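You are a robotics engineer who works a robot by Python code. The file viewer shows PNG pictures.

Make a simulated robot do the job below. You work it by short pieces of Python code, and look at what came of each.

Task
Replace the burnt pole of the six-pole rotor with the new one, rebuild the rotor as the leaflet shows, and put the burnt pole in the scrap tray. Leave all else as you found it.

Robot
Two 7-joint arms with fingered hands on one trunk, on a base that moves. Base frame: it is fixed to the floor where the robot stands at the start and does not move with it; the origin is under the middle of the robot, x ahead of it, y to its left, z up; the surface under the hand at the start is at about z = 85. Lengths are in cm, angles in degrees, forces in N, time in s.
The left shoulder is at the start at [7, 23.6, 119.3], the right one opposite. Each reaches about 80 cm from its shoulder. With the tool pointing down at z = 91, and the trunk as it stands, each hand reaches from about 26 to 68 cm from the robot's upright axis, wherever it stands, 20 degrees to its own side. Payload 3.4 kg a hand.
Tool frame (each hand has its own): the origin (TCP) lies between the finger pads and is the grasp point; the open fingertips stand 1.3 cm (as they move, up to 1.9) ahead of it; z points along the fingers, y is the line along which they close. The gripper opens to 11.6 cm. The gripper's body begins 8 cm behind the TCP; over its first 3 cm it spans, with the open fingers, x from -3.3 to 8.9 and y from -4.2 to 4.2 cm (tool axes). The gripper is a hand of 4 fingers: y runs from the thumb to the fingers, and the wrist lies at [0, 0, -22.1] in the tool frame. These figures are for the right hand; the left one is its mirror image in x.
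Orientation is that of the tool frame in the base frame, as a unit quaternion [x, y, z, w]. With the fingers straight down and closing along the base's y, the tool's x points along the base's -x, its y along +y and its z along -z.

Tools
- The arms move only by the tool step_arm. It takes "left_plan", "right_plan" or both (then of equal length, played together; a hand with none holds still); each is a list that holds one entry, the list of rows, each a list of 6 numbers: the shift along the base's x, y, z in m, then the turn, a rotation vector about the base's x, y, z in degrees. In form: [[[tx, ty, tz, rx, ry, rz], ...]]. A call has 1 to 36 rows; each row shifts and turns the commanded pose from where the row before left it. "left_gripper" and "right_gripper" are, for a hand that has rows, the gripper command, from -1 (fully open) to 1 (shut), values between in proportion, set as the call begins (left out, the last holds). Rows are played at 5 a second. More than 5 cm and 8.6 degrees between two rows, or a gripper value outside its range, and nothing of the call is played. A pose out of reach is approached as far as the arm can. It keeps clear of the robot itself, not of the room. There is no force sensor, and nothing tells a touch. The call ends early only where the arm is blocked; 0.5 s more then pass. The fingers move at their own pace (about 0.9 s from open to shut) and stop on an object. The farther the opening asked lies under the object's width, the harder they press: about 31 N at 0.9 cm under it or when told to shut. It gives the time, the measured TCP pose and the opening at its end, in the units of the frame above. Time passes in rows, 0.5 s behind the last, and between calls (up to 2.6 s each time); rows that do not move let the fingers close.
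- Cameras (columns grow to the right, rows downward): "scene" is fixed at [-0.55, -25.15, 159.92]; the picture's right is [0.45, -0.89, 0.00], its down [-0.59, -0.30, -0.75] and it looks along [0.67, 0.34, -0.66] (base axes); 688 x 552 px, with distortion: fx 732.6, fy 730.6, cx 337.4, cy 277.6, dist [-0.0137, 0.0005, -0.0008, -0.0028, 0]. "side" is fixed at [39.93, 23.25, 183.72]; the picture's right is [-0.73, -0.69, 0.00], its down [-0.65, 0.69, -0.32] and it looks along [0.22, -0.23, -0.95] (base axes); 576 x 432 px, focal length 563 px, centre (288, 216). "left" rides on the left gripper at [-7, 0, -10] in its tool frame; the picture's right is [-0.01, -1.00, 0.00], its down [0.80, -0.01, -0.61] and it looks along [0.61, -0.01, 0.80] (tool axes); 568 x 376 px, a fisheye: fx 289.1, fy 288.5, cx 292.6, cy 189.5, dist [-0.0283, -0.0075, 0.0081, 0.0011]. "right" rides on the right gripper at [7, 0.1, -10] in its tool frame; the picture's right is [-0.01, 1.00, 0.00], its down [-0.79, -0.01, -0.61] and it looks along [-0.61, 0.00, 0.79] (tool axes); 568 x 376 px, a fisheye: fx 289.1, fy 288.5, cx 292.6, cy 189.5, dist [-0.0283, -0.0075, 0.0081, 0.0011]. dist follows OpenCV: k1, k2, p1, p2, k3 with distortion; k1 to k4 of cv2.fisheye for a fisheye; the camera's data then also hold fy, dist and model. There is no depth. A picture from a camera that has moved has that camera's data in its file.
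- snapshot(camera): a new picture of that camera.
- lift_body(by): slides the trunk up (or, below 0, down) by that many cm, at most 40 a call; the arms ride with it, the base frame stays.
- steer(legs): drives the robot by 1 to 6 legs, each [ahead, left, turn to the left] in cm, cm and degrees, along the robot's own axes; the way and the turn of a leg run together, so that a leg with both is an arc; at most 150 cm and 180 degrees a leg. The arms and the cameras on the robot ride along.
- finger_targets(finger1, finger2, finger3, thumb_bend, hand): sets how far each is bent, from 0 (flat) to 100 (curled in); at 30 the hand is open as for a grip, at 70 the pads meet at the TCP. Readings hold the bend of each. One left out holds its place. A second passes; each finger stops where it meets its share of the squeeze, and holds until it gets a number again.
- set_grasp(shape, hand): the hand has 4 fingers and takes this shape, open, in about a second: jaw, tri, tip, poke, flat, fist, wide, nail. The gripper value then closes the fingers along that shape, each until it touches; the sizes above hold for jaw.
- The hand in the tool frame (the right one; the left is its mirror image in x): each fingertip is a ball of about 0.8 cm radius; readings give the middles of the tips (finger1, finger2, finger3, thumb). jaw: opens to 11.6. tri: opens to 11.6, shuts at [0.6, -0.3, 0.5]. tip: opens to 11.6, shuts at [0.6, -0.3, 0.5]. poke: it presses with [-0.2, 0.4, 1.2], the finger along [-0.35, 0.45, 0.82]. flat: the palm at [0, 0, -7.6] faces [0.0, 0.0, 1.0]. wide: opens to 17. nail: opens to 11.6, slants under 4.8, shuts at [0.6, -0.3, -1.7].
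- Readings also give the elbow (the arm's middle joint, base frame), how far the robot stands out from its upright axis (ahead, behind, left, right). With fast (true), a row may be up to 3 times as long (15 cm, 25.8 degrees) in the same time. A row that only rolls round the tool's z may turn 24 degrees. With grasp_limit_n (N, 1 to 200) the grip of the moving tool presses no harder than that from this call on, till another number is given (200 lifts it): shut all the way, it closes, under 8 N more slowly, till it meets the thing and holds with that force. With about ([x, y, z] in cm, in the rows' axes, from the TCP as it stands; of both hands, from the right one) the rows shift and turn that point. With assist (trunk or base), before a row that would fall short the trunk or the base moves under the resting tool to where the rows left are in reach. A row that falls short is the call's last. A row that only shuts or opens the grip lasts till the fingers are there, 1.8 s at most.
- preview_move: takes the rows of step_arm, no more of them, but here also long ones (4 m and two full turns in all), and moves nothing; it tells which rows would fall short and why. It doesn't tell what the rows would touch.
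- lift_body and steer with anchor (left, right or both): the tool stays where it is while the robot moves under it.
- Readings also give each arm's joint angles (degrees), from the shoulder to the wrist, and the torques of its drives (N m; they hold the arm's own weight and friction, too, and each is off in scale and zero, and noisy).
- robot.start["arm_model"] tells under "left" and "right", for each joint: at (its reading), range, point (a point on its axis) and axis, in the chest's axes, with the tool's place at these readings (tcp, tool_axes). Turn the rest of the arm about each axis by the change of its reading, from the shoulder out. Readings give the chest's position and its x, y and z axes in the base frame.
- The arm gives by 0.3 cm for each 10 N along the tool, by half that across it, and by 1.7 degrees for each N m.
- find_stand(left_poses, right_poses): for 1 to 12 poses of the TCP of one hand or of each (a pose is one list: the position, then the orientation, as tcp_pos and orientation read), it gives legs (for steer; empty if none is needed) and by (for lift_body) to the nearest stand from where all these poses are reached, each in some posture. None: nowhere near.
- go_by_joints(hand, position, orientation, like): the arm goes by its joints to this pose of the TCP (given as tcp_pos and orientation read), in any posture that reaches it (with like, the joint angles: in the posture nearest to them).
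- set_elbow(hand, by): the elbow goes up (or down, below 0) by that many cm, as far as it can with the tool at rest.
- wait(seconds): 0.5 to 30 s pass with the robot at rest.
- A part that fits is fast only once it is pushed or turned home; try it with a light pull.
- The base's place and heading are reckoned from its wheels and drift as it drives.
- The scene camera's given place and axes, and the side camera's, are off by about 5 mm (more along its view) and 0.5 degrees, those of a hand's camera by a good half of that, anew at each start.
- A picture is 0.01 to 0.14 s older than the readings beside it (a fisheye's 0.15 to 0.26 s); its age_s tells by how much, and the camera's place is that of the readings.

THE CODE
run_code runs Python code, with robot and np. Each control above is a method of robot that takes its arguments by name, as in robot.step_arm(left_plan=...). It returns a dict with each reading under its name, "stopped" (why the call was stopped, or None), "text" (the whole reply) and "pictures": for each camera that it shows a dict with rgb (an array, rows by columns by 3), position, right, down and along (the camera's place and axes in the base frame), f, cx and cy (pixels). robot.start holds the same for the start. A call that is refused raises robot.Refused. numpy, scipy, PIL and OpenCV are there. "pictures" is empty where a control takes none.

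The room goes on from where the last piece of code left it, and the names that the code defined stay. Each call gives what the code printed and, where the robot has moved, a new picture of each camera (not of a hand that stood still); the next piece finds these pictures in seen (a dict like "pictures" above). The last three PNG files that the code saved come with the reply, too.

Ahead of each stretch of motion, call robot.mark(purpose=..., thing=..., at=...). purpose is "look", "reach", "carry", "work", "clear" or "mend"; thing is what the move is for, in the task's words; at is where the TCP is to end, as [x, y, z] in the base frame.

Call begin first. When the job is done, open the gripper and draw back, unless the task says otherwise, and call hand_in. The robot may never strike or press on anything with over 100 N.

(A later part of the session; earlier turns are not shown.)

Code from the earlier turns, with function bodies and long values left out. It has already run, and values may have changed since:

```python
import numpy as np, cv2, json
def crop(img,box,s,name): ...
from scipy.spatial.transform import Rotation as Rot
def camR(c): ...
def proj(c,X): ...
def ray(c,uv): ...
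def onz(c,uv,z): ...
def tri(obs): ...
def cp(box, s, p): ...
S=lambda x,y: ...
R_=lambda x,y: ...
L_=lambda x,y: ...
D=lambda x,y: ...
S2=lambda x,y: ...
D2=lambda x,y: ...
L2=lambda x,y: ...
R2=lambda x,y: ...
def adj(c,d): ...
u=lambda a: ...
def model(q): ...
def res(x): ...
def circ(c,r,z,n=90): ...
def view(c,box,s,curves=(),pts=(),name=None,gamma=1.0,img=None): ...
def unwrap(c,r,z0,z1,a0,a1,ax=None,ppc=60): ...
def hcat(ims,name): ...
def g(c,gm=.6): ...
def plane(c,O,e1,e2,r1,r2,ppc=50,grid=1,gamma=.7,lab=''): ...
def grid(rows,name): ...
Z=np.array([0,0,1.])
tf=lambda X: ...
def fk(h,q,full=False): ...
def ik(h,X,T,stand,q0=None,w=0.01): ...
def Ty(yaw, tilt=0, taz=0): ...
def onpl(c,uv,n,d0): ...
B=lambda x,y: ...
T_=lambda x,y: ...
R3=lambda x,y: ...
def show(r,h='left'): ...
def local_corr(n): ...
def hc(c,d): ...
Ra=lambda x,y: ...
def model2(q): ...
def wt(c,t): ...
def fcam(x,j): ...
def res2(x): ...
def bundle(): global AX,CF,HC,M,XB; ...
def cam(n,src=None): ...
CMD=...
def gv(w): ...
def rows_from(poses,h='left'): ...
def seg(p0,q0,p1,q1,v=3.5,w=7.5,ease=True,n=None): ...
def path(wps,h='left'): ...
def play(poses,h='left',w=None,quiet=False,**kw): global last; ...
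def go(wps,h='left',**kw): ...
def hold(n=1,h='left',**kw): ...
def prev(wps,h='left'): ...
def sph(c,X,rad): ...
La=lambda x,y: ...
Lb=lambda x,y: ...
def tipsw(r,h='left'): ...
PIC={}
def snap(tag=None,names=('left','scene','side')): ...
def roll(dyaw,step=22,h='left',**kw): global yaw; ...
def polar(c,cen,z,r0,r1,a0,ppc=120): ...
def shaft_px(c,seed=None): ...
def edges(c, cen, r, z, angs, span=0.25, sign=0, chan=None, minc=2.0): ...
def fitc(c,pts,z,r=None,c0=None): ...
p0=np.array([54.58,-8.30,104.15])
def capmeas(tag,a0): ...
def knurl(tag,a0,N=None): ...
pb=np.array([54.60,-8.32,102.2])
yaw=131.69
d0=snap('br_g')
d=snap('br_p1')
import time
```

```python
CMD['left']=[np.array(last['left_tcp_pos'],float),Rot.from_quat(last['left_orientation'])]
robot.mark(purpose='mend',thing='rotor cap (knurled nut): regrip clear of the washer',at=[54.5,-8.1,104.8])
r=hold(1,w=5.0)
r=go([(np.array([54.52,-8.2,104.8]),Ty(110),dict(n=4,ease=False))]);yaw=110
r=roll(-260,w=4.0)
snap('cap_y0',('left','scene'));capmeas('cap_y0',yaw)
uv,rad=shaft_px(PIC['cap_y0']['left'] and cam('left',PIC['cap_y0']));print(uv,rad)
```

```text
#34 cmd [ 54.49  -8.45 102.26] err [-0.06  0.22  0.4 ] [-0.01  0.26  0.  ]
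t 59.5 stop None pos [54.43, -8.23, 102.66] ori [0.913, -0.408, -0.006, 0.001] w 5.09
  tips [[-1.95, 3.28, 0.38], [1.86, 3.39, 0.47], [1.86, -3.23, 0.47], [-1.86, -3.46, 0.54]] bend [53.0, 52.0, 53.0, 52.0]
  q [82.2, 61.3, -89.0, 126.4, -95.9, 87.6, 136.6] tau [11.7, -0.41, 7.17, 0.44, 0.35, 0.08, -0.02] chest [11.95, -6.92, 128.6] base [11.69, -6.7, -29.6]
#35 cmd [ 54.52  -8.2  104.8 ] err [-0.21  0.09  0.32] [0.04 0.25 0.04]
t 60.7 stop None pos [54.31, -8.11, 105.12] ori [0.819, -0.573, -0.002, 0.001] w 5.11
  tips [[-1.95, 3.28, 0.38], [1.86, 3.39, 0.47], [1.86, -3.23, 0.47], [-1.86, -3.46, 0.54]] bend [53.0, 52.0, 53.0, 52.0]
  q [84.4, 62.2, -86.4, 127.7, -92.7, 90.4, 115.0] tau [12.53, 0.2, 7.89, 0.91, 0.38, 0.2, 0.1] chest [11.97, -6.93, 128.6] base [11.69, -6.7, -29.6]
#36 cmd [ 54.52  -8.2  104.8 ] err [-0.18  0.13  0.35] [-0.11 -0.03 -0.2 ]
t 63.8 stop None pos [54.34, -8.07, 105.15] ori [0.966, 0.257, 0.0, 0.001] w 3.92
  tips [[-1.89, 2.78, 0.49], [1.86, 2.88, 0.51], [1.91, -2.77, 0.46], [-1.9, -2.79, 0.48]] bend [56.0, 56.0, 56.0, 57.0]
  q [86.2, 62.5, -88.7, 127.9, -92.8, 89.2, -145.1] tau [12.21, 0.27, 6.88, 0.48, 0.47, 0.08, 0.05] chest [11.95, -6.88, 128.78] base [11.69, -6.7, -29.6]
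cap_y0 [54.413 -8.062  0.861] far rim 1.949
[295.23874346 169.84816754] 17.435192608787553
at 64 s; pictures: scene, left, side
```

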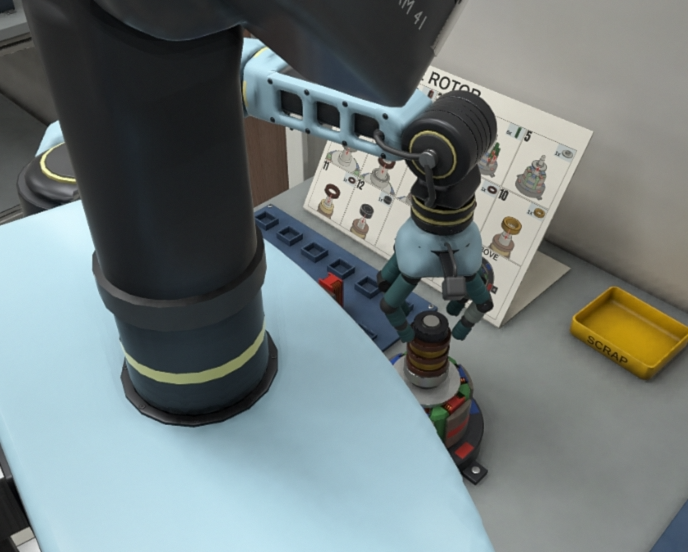

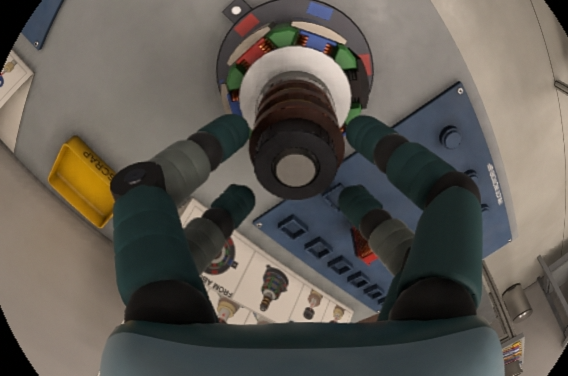

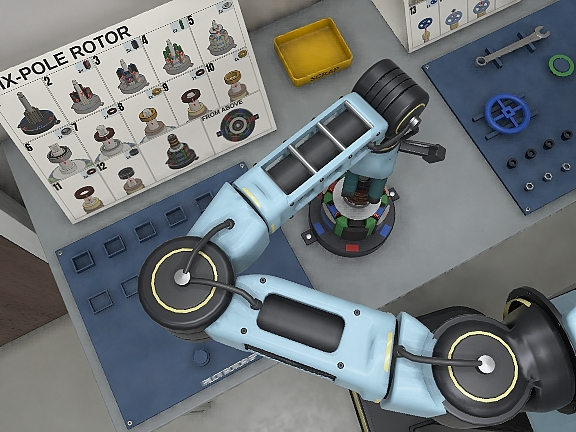

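```python
OFF=np.array([-.19,.12,.35])
robot.mark(purpose='work',thing='rotor cap (knurled nut)',at=[54.5,-8.1,104.8])
pc=np.array([54.65,-8.22,104.42])
r=go([(pc,None,dict(n=1))],quiet=True)
r=hold(1,w=0,grasp_limit_n=15)
snap('cap_y1',('left','scene'));capmeas('cap_y1',yaw);print(shaft_px(cam('left',PIC['cap_y1'])))
r=roll(100)
snap('cap_y2',('left','scene'));capmeas('cap_y2',yaw);print(shaft_px(cam('left',PIC['cap_y2'])))
hcat([view(cam('left',PIC[t]),(230,90,360,230),5,gamma=.55) for t in('cap_y1','cap_y2')],'b.png')
```

```text
#38 cmd [ 54.65  -8.22 104.42] err [-0.09  0.26  0.23] [-0.11 -0.03 -0.2 ]
t 66.2 stop None pos [54.56, -7.96, 104.65] ori [0.966, 0.257, 0.0, 0.001] w 1.7
  tips [[-1.9, 1.51, 0.36], [1.94, 1.49, 0.4], [1.89, -1.54, 0.35], [-1.93, -1.42, 0.35]] bend [65.0, 65.0, 65.0, 64.0]
  q [85.6, 62.3, -89.1, 127.7, -93.6, 88.7, -145.0] tau [12.87, -0.26, 7.81, 1.25, 0.29, 0.05, 0.13] chest [11.97, -6.88, 128.77] base [11.69, -6.7, -29.6]
cap_y1 [54.598 -8.032  0.862] far rim 1.931
(array([296.90236686, 175.37475345]), np.float64(17.965695772509445))
#39 cmd [ 54.65  -8.22 104.42] err [-0.05  0.25  0.24] [ 0.21 -0.1  -0.31]
t 68.1 stop None pos [54.6, -7.97, 104.66] ori [0.425, 0.905, 0.002, 0.0] w 1.69
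  tips [[-1.94, 1.47, 0.41], [1.94, 1.49, 0.4], [1.89, -1.54, 0.35], [-1.97, -1.32, 0.28]] bend [66.0, 65.0, 66.0, 65.0]
  q [83.5, 61.8, -87.2, 127.4, -94.3, 89.8, -45.1] tau [13.1, -0.75, 7.28, 1.73, 0.46, 0.16, 0.16] chest [11.97, -6.99, 128.96] base [11.69, -6.7, -29.6]
cap_y2 [54.373 -8.001  0.87 ] far rim 2.008
(array([297.28443114, 175.63772455]), np.float64(17.859073490978144))
at 68 s; pictures: scene, left, side, b.png
```

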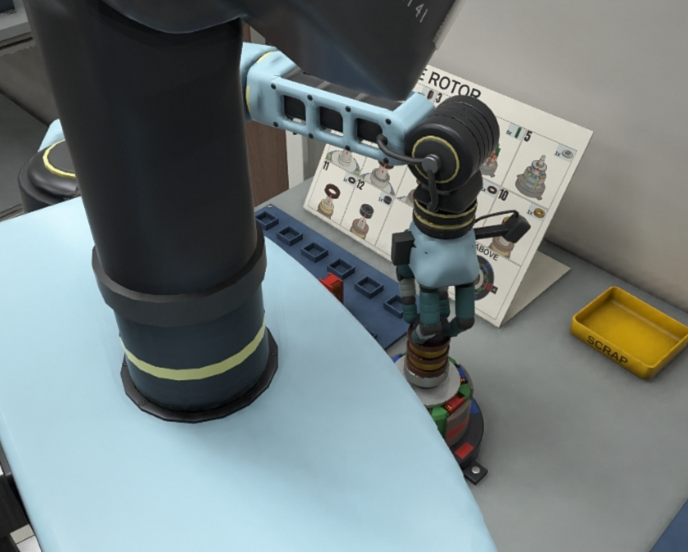

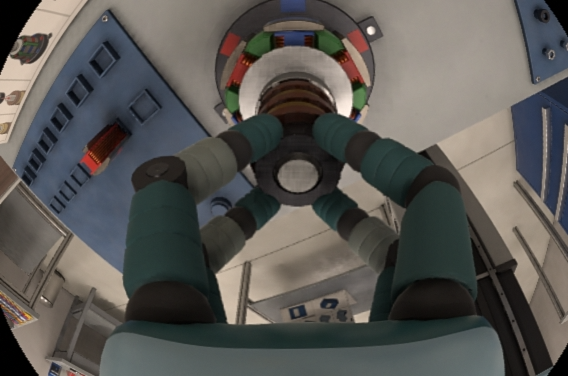

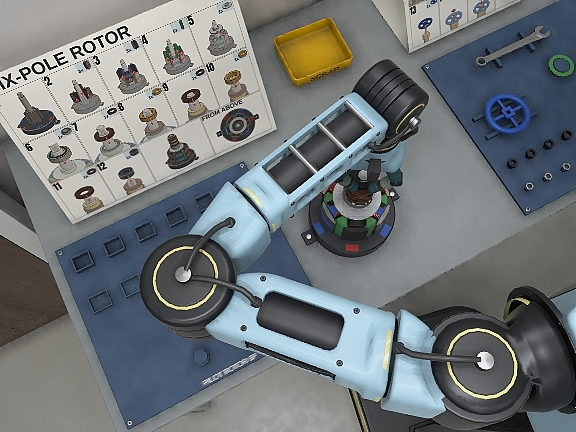

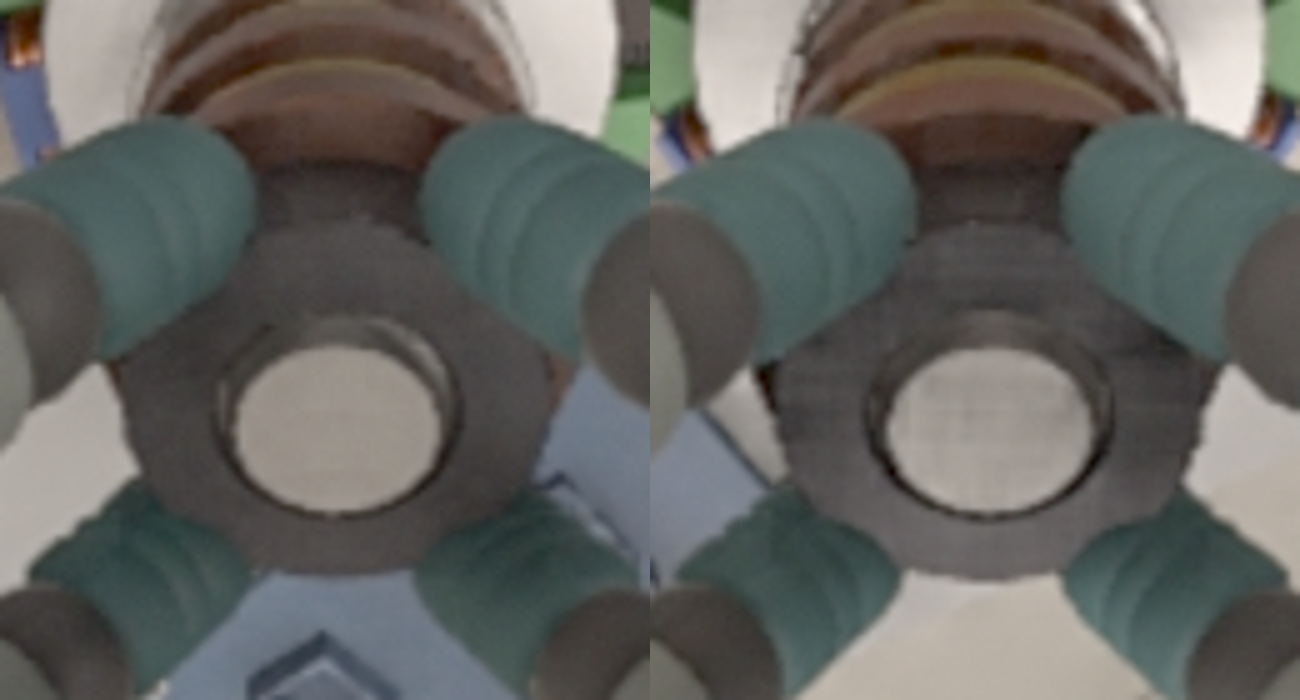

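```python
def screw(dyaw,dz,step=22,h='left',**kw):
    # rolls, with a short slow row at the start and end that carry the rise
    global yaw
    p,q=CMD[h];sg=np.sign(dyaw);e=8.*sg;n=int(np.ceil(abs(dyaw-2*e)/step))
    Rz=lambda a:Rot.from_euler('z',a,degrees=True)*q
    ps=[(p+dz*.5*Z,Rz(e))]+[(p+dz*.5*Z,Rz(e+(dyaw-2*e)*(i+1)/n)) for i in range(n)]+[(p+dz*Z,Rz(dyaw))]
    r=play(ps,h,**kw);yaw+=dyaw;return r
def capmeas(tag,a0,r0=2.05):
    c=cam('left',PIC[tag]);uv,rad=shaft_px(c);ax=onz(c,uv,104.59)
    e=edges(c,ax,.87,104.59,np.arange(0,360,6),.15,-1);s,m=fitc(c,e,104.59);ax=np.r_[s[:2],0]
    e2=edges(c,ax,r0,104.25,a0+180+np.arange(-9,10,1.5),.3,1);X=np.array([onz(c,p,104.25) for p in e2])
    f=np.median(np.linalg.norm(X[:,:2]-s[:2],axis=1));print(tag,s.round(3),uv.round(1),'far rim %.3f rise %.2f'%(f,(f-1.942)/.87))
r=screw(210,.2)
snap('cap_y3',('left','scene'));capmeas('cap_y3',yaw)
hcat([view(cam('left',PIC[t]),(230,90,360,230),5,gamma=.55) for t in('cap_y1','cap_y3')],'b.png')
hcat([view(cam('scene',PIC[t]),(395,290,475,390),8,gamma=.7) for t in('cap_t1','cap_y3')],'a.png')
```

```text
#40 cmd [ 54.65  -8.22 104.62] err [-0.21  0.27  0.25] [-0.13 -0.09 -0.04]
t 70.8 stop None pos [54.44, -7.95, 104.87] ori [0.985, -0.174, 0.001, 0.001] w 1.72
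  tips [[-1.94, 1.47, 0.41], [1.94, 1.49, 0.4], [1.89, -1.54, 0.35], [-1.92, -1.32, 0.29]] bend [66.0, 65.0, 66.0, 65.0]
  q [80.2, 62.2, -83.5, 127.7, -95.1, 90.9, 164.9] tau [13.37, 0.88, 9.21, -0.29, -0.25, 0.42, 0.11] chest [11.92, -7.02, 128.97] base [11.69, -6.7, -29.6]
cap_y3 [54.428 -8.11   0.862] [297.2 174. ] far rim 2.064 rise 0.14
at 71 s; pictures: scene, left, side, b.png, a.png
```

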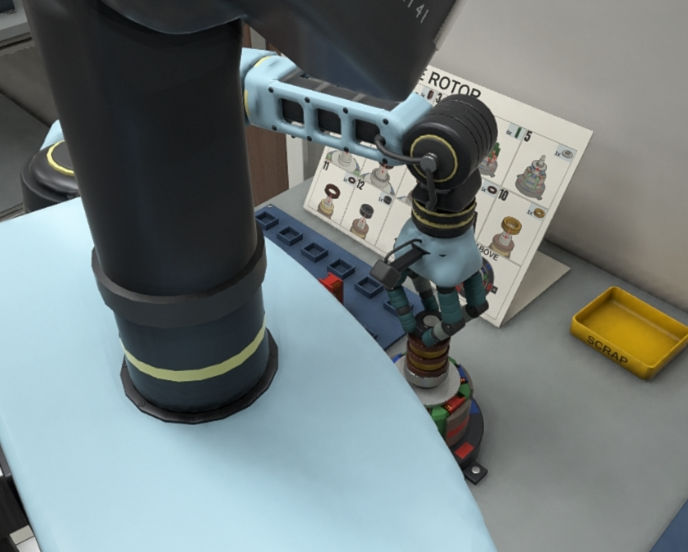

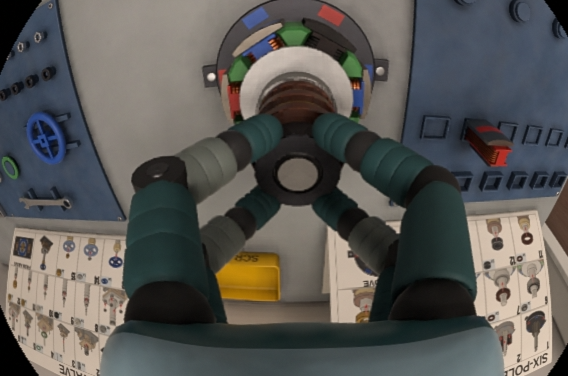

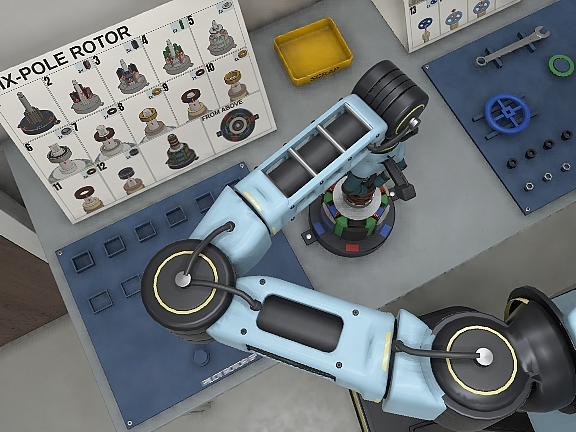

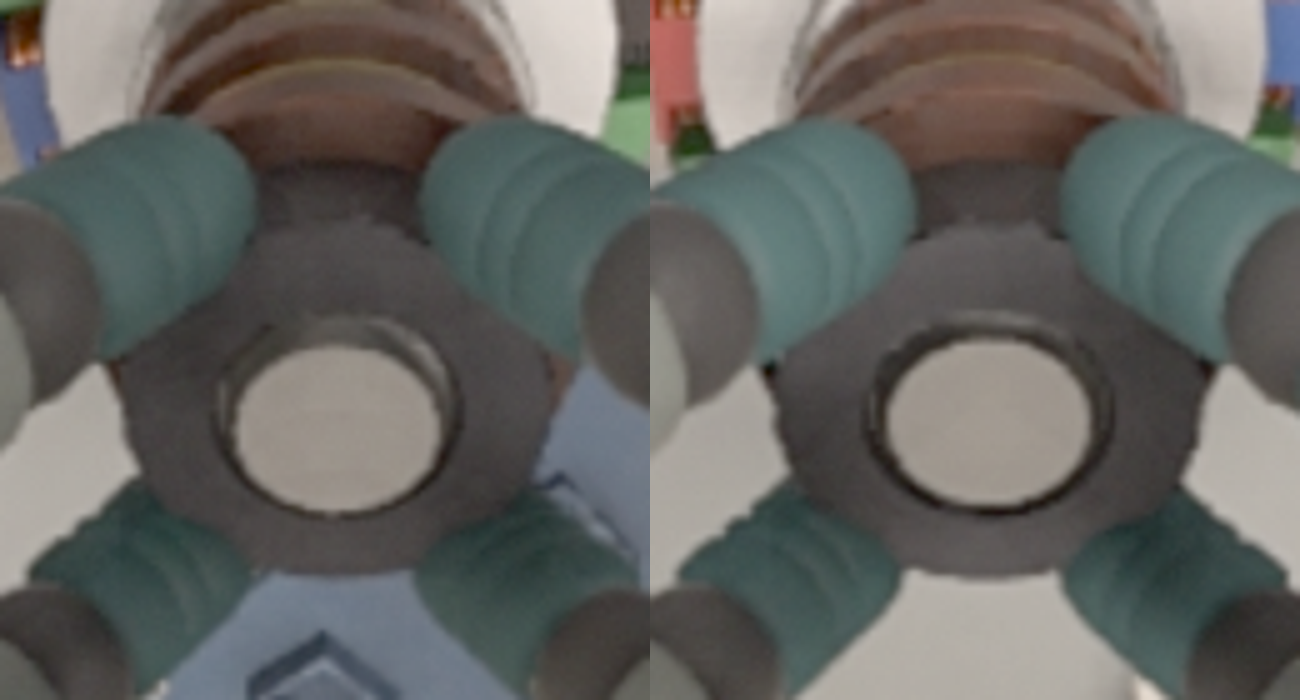

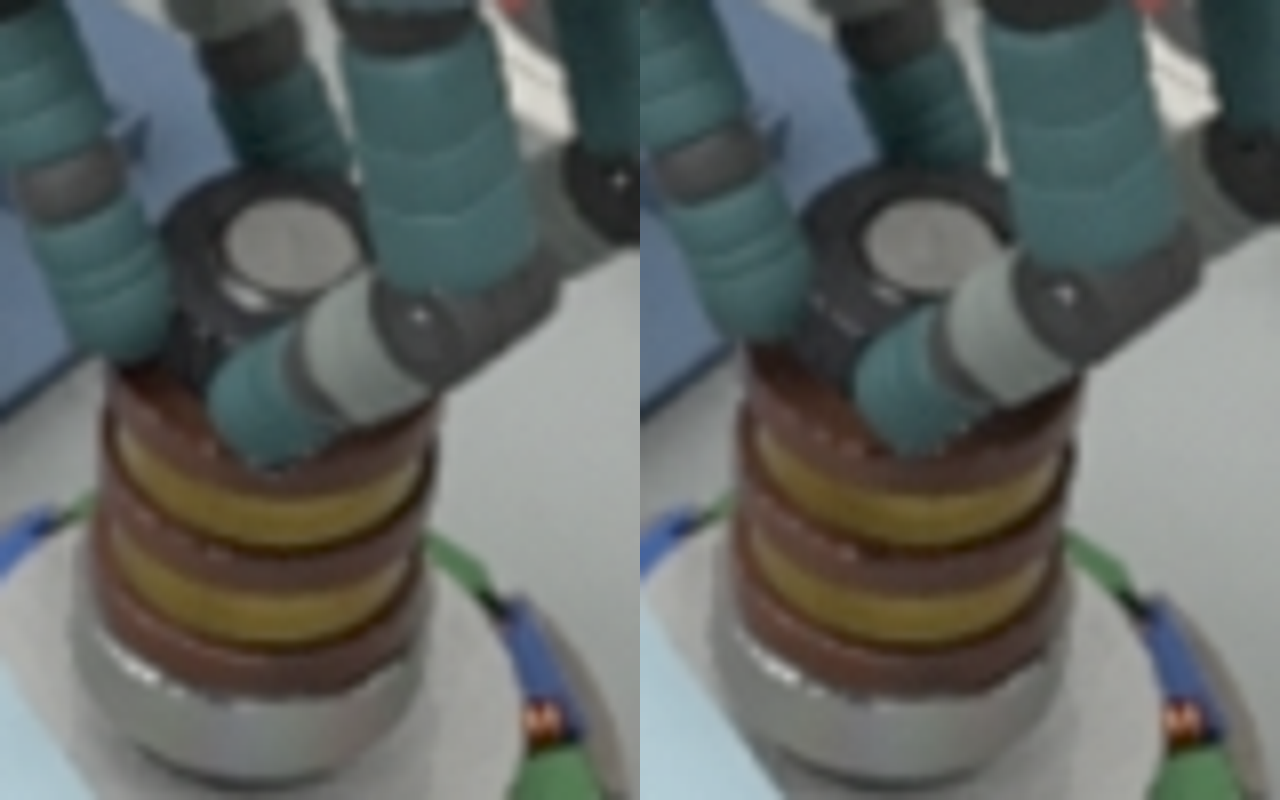

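```python
def stroke_rows(p,q,dyaw,dz,step=23,first_zero=True):
    sg=np.sign(dyaw);e=8.*sg;n=int(np.ceil(abs(dyaw-2*e)/step));Rz=lambda a:Rot.from_euler('z',a,degrees=True)*q
    return ([(p.copy(),q)] if first_zero else [])+[(p+dz*.5*Z,Rz(e))]+[(p+dz*.5*Z,Rz(e+(dyaw-2*e)*(i+1)/n)) for i in range(n)]+[(p+dz*Z,Rz(dyaw))]
def stroke(to,z,**kw):
    global yaw
    p,q=CMD['left'];r=play(stroke_rows(p,q,to-yaw,z-p[2]),**kw);yaw=to;return r
def capmeas(tag,a0,r0=2.05):
    c=cam('left',PIC[tag]);uv,rad=shaft_px(c);ax=onz(c,uv,104.59)
    e2=edges(c,ax,r0,104.25,a0+180+np.arange(-9,10,1.5),.3,1);X=np.array([onz(c,p,104.25) for p in e2])
    f=np.median(np.linalg.norm(X[:,:2]-ax[:2],axis=1));print(tag,ax.round(2),uv.round(1),round(rad,1),'far rim %.3f rise %.2f'%(f,(f-1.942)/.87));return (f-1.942)/.87
rise=.14;turned=310
for k in range(2):
    zg=104.42+rise-min(.1*(k+1),.2)
    stroke(-167,zg,w=3.6,quiet=True)
    r=stroke(160,zg+.28,w=0,grasp_limit_n=15);turned+=327
    t='cap_z%d'%k;snap(t,('left','scene'));rise=capmeas(t,yaw,1.942+.87*(rise+.16));print('expected',turned/360*.15)
    if rise>turned/360*.15+.08:break
hcat([view(cam('left',PIC[x]),(230,90,360,230),5,gamma=.55) for x in('cap_y3',t)],'b.png')
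hcat([view(cam('scene',PIC[x]),(395,290,475,390),8,gamma=.7) for x in('cap_y3',t)],'a.png')
```

```text
#42 cmd [ 54.65  -8.22 104.74] err [-0.14  0.11  0.22] [-0.11  0.02 -0.04]
t 80.4 stop None pos [54.51, -8.11, 104.96] ori [0.985, -0.174, 0.0, 0.001] w 1.66
  tips [[-1.94, 1.66, 0.36], [1.84, 1.37, 0.37], [1.95, -1.47, 0.41], [-1.84, -1.44, 0.35]] bend [65.0, 66.0, 66.0, 65.0]
  q [80.9, 62.1, -83.9, 127.7, -94.7, 90.9, 165.0] tau [13.66, 0.63, 10.32, 1.49, 0.27, 0.15, 0.06] chest [12.13, -6.98, 128.85] base [11.69, -6.7, -29.6]
cap_z0 [ 54.48  -8.14 104.59] [297.1 171.7] 17.8 far rim 2.202 rise 0.30
expected 0.26541666666666663
#44 cmd [ 54.65  -8.22 104.8 ] err [-0.31  0.16  0.24] [-0.11  0.02 -0.04]
t 89.9 stop None pos [54.34, -8.06, 105.04] ori [0.985, -0.174, 0.0, 0.001] w 1.69
  tips [[-1.84, 1.44, 0.43], [1.93, 1.48, 0.39], [1.9, -1.43, 0.42], [-2.0, -1.33, 0.25]] bend [66.0, 65.0, 65.0, 65.0]
  q [82.0, 62.3, -84.5, 127.8, -94.0, 90.8, 164.8] tau [15.69, 0.92, 10.0, 0.41, -0.13, 0.44, 0.17] chest [12.01, -6.91, 128.75] base [11.69, -6.7, -29.6]
cap_z1 [ 54.42  -8.12 104.59] [297.8 172.7] 17.4 far rim 2.308 rise 0.42
expected 0.4016666666666666
at 90 s; pictures: scene, side, b.png, a.png
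```

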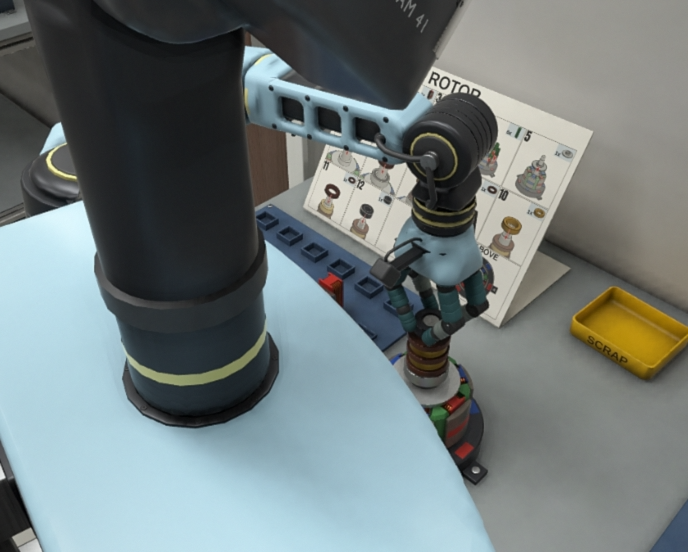

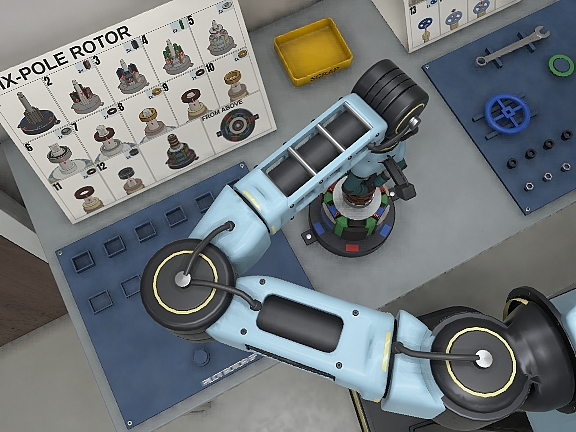

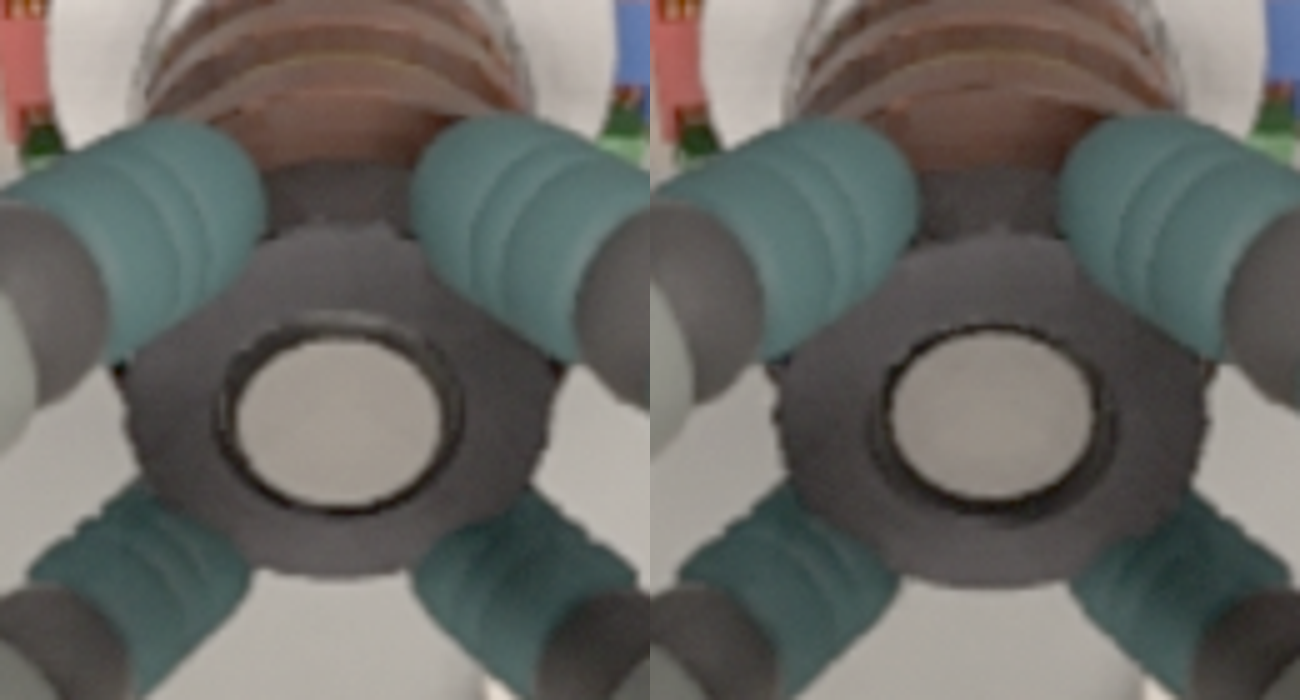

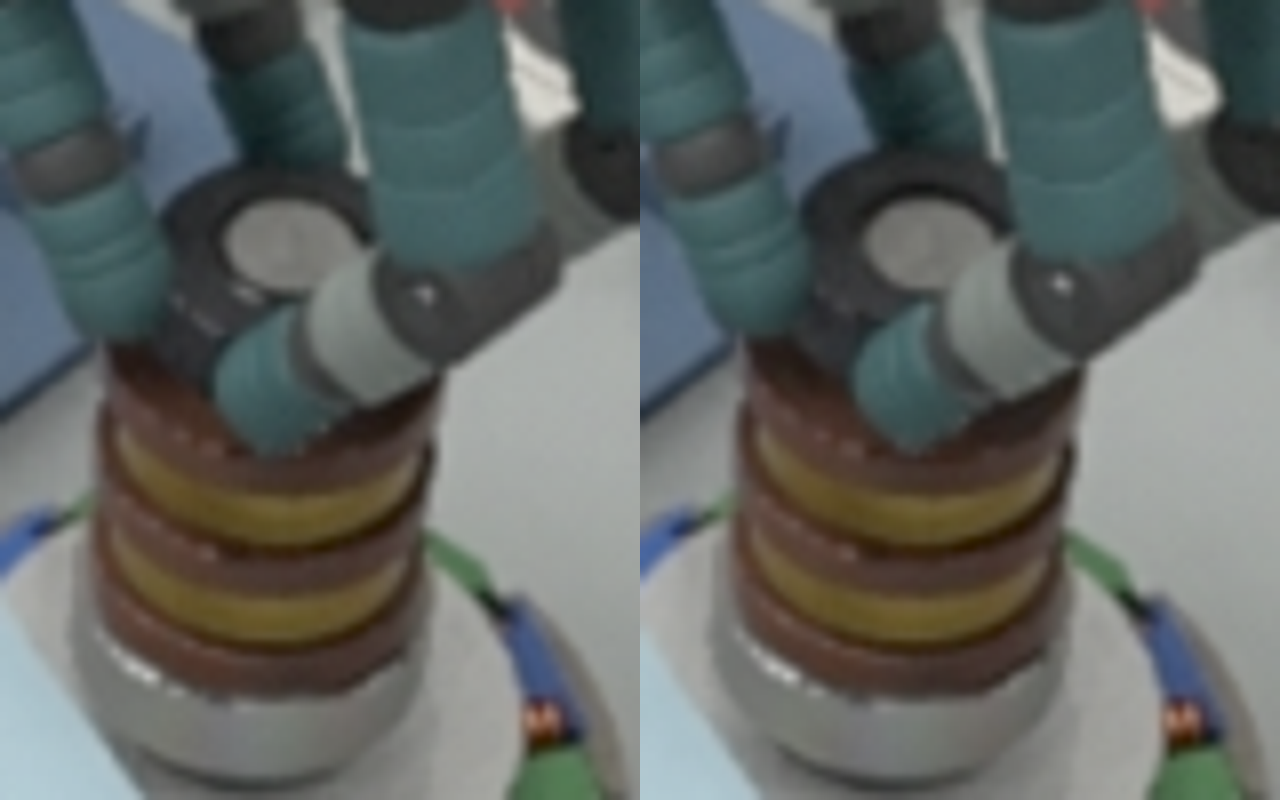

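```python
for k in range(2,5):
    zg=104.42+rise-.25
    stroke(-167,zg,w=3.6,quiet=True)
    r=stroke(160,zg+.33,w=0,grasp_limit_n=15);turned+=327;r_old=rise
    t='cap_z%d'%k;snap(t,('left','scene'));rise=capmeas(t,yaw,1.942+.87*(rise+.2));print('expected',r_old+.136)
    tau=r['left_joint torques']
    if rise>r_old+.22 or tau[0]+tau[2]<21.5:break
hcat([view(cam('left',PIC[x]),(230,90,360,230),5,gamma=.55) for x in('cap_z1',t)],'b.png')
hcat([view(cam('scene',PIC[x]),(395,290,475,390),8,gamma=.7) for x in('cap_z1',t)],'a.png')
```

```text
#46 cmd [ 54.65  -8.22 104.92] err [-0.08  0.11  0.34] [ 0.02  0.11 -0.04]
t 99.1 stop None pos [54.57, -8.11, 105.26] ori [0.985, -0.174, -0.001, 0.0] w 2.0
  tips [[-1.9, 1.5, 0.39], [1.95, 1.29, 0.26], [1.9, -1.39, 0.32], [-1.93, -1.66, 0.35]] bend [66.0, 67.0, 66.0, 63.0]
  q [80.6, 62.1, -83.1, 127.7, -94.4, 91.4, 164.9] tau [12.34, 1.65, 8.71, 1.55, 0.47, 0.91, 0.17] chest [12.13, -6.94, 128.99] base [11.69, -6.7, -29.6]
cap_z2 [ 54.48  -8.11 104.59] [298.9 167.6] 17.3 far rim 2.418 rise 0.55
expected 0.5572027472250459
at 99 s; pictures: scene, left, side, b.png, a.png
```

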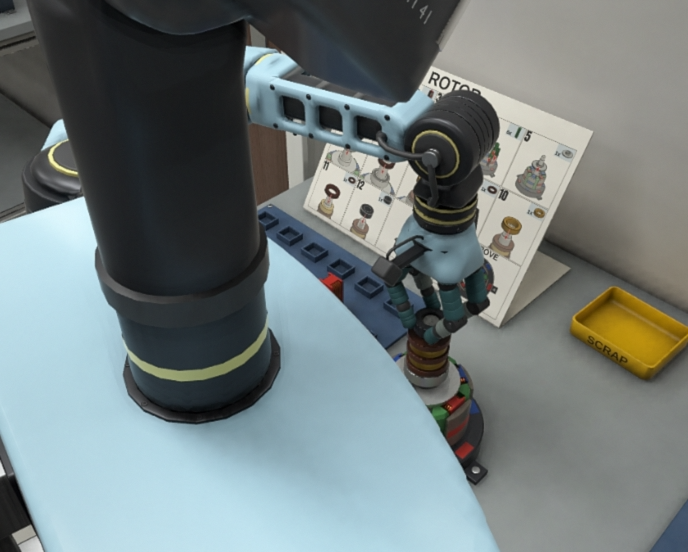

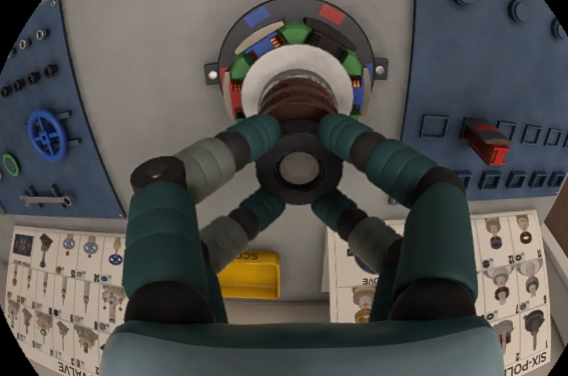

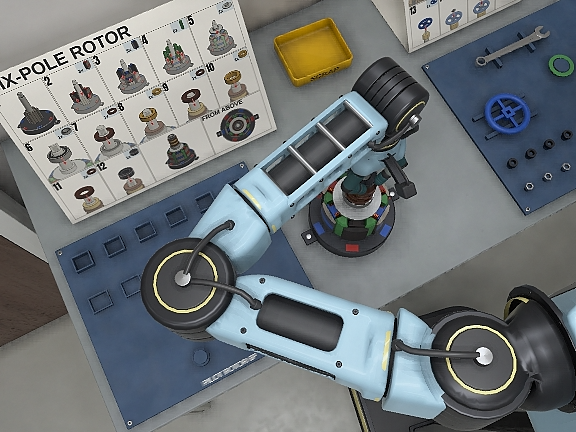

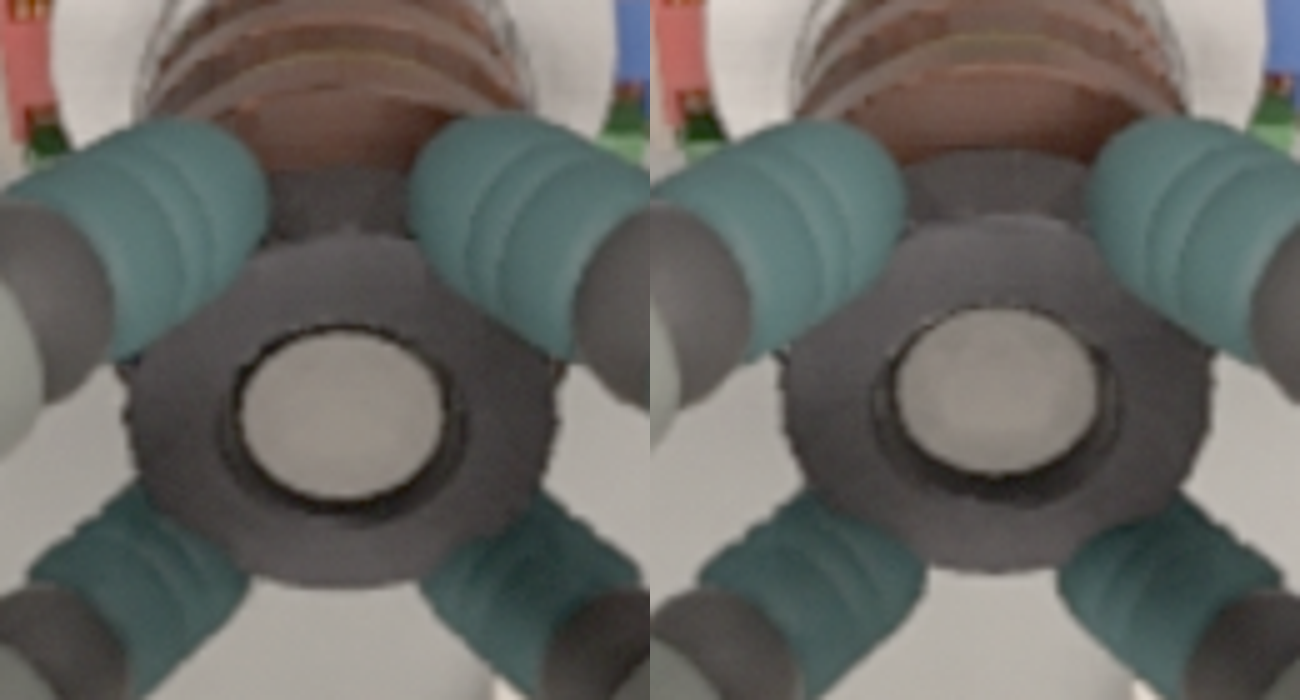

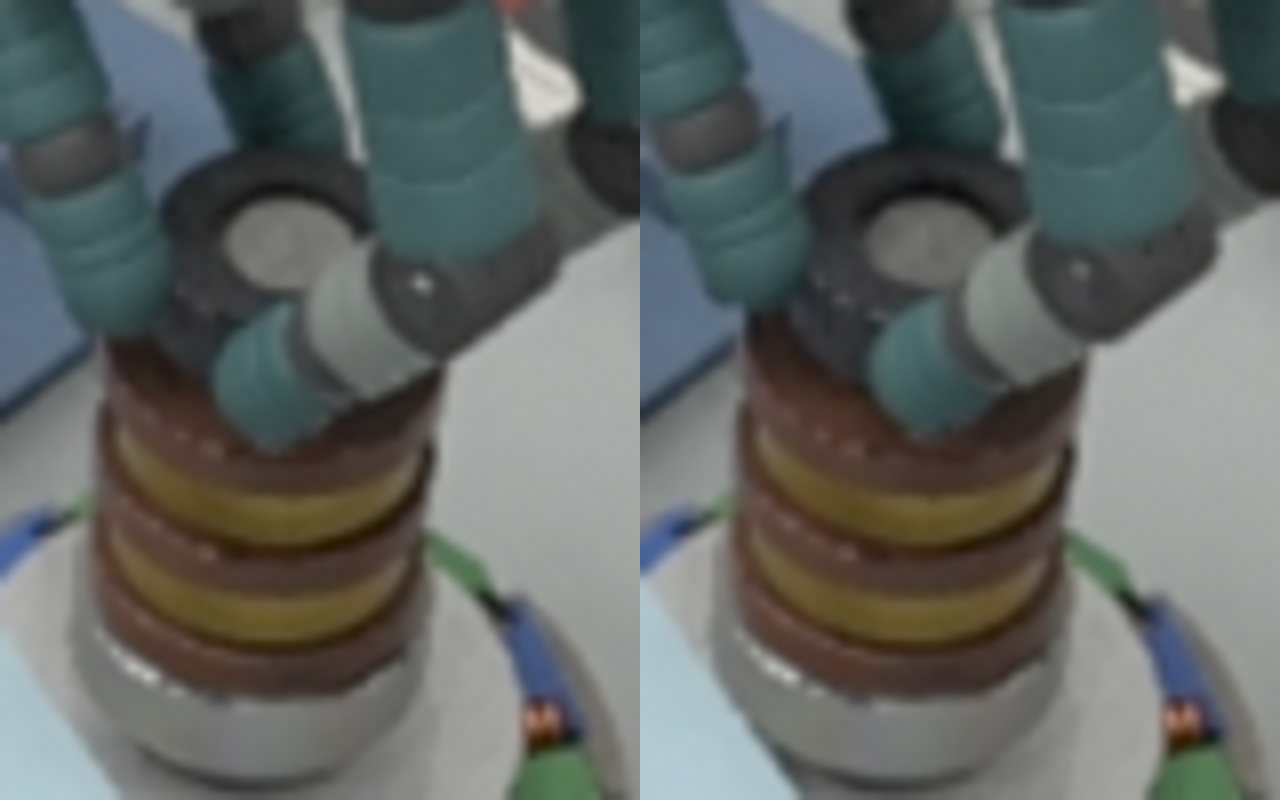

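```python
r=go([(CMD['left'][0]+.3*Z,None,dict(n=2,ease=False))])
snap('cap_f',('left','scene'));rise2=capmeas('cap_f',yaw,1.942+.87*(rise+.15))
hcat([view(cam('left',PIC[x]),(230,90,360,230),5,gamma=.55) for x in(t,'cap_f')],'b.png')
hcat([view(cam('scene',PIC[x]),(395,290,475,390),8,gamma=.7) for x in(t,'cap_f')],'a.png')
```

```text
#47 cmd [ 54.65  -8.22 105.22] err [-0.09  0.12  0.07] [0.04 0.23 0.08]
t 100.1 stop None pos [54.56, -8.1, 105.29] ori [0.985, -0.173, -0.002, 0.0] w 1.98
  tips [[-1.9, 1.5, 0.39], [1.95, 1.29, 0.26], [1.9, -1.39, 0.32], [-1.87, -1.63, 0.3]] bend [66.0, 67.0, 66.0, 63.0]
  q [80.7, 62.0, -83.0, 127.5, -94.2, 91.5, 164.9] tau [15.61, 1.55, 11.09, 0.35, -0.09, 0.71, 0.08] chest [12.13, -6.9, 128.99] base [11.68, -6.7, -29.6]
cap_f [ 54.47  -8.11 104.59] [298.8 166.9] 17.2 far rim 2.406 rise 0.53
at 100 s; pictures: scene, side, b.png, a.png
```

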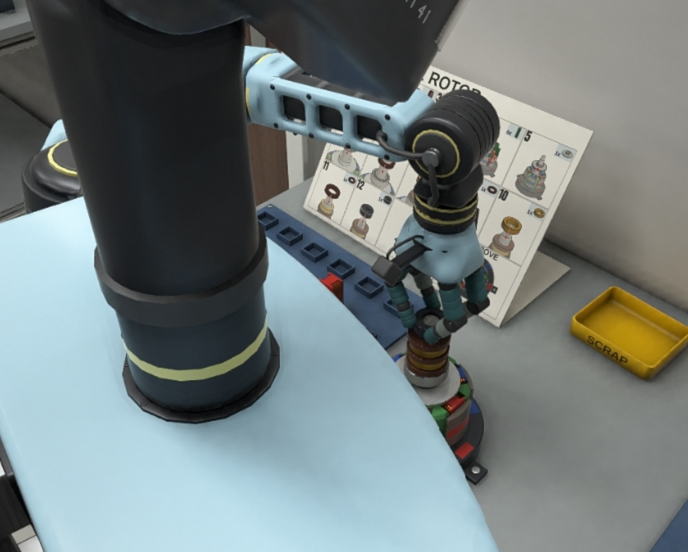

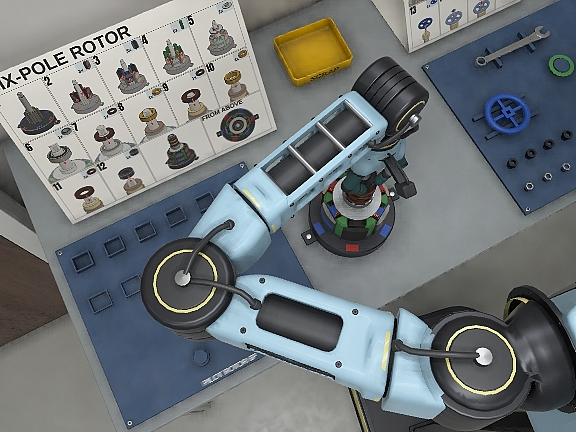

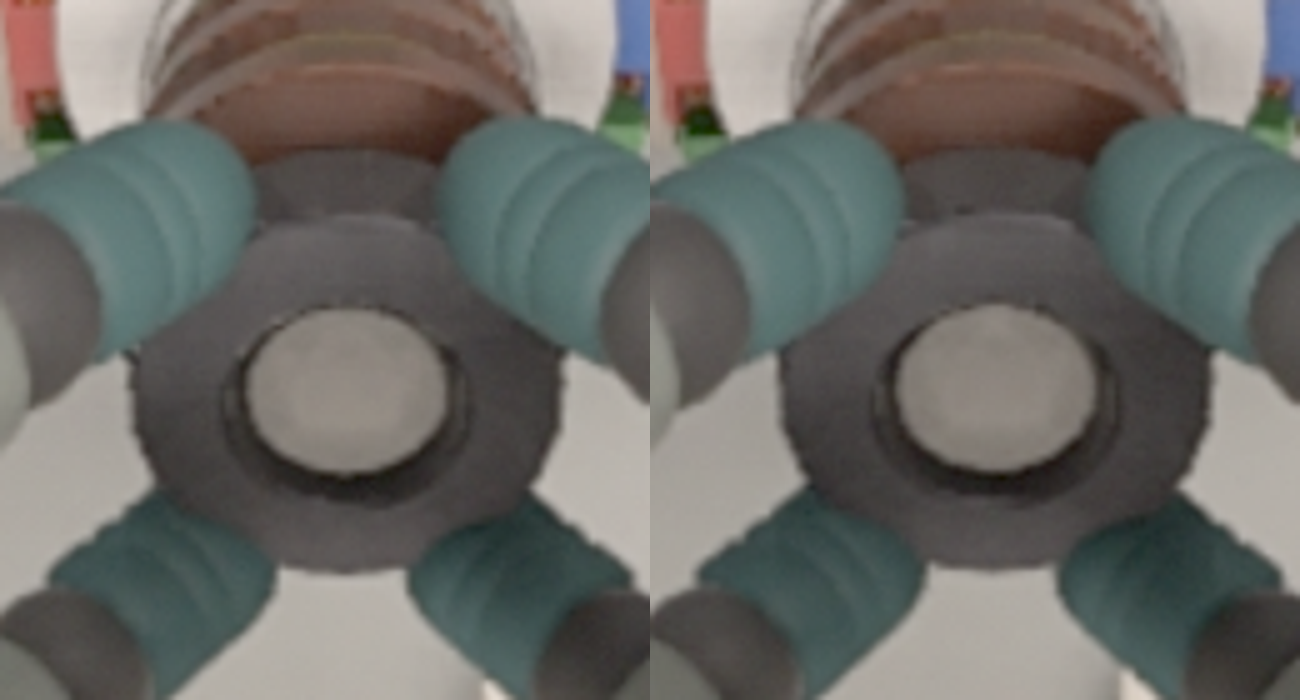

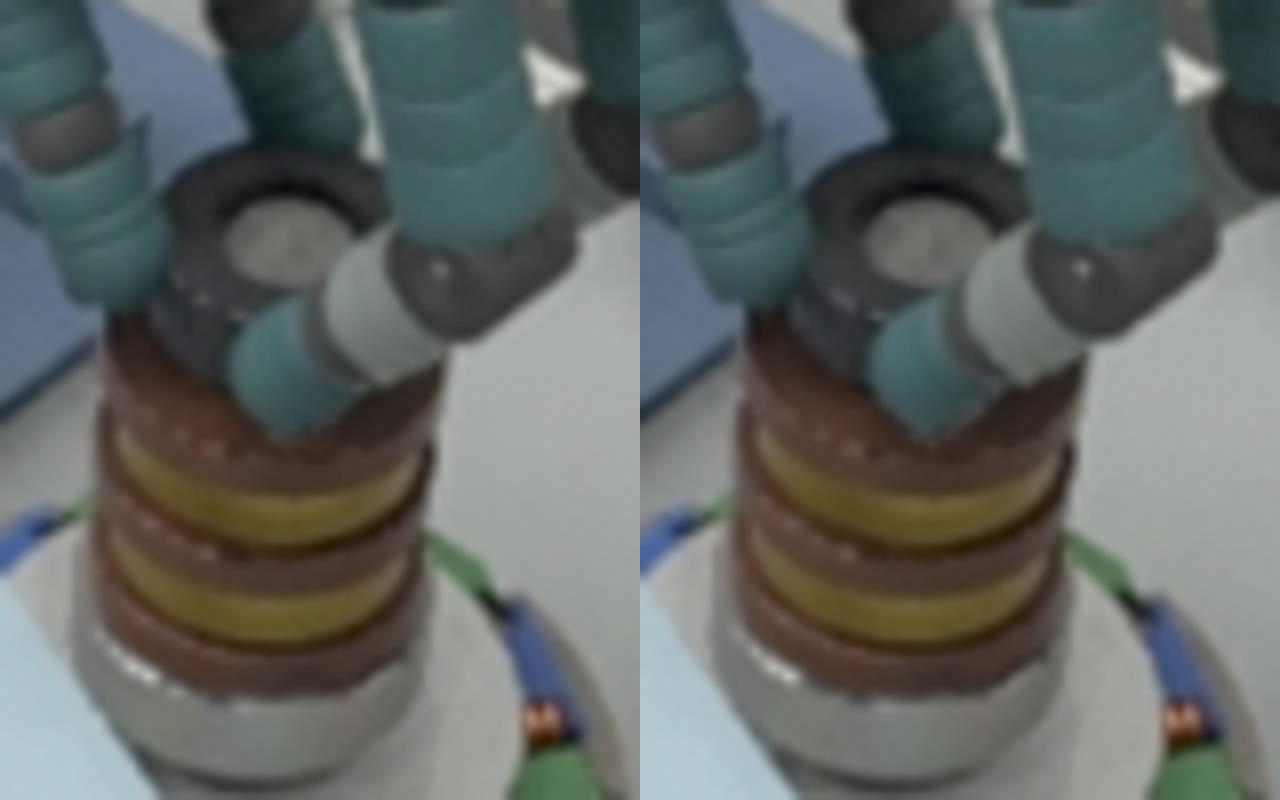

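```python
rise=.55
for k in range(3,7):
    zg=104.42+rise-.45
    stroke(-167,zg,w=3.6,quiet=True)
    r=stroke(160,zg+.42,w=0,grasp_limit_n=15);turned+=327;r_old=rise
    t='cap_z%d'%k;snap(t,('left','scene'));rise=capmeas(t,yaw,1.942+.87*(rise+.25));print('expected',r_old+.136)
    tau=r['left_joint torques']
    if rise>r_old+.22 or tau[0]+tau[2]<21.5:break
hcat([view(cam('left',PIC[x]),(230,90,360,230),5,gamma=.55) for x in('cap_z2',t)],'b.png')
hcat([view(cam('scene',PIC[x]),(395,290,475,390),8,gamma=.7) for x in('cap_z2',t)],'a.png')
```

```text
#49 cmd [ 54.65  -8.22 104.94] err [-0.13  0.24  0.48] [-0.02 -0.11 -0.15]
t 109.5 stop None pos [54.52, -7.98, 105.42] ori [0.985, -0.175, 0.001, 0.0] w 1.6
  tips [[-1.91, 1.61, 0.34], [1.91, 1.32, 0.43], [1.87, -1.44, 0.28], [-2.0, -1.36, 0.47]] bend [65.0, 66.0, 66.0, 65.0]
  q [81.8, 62.0, -83.3, 127.6, -93.6, 91.9, 164.7] tau [12.01, -0.19, 7.87, 0.75, 0.42, 0.19, 0.14] chest [12.04, -6.98, 128.64] base [11.69, -6.7, -29.6]
cap_z3 [ 53.88  -8.1  104.59] [292.8 154.5] 27.5 far rim 2.466 rise 0.60
expected 0.686
at 110 s; pictures: scene, left, side, b.png, a.png
```

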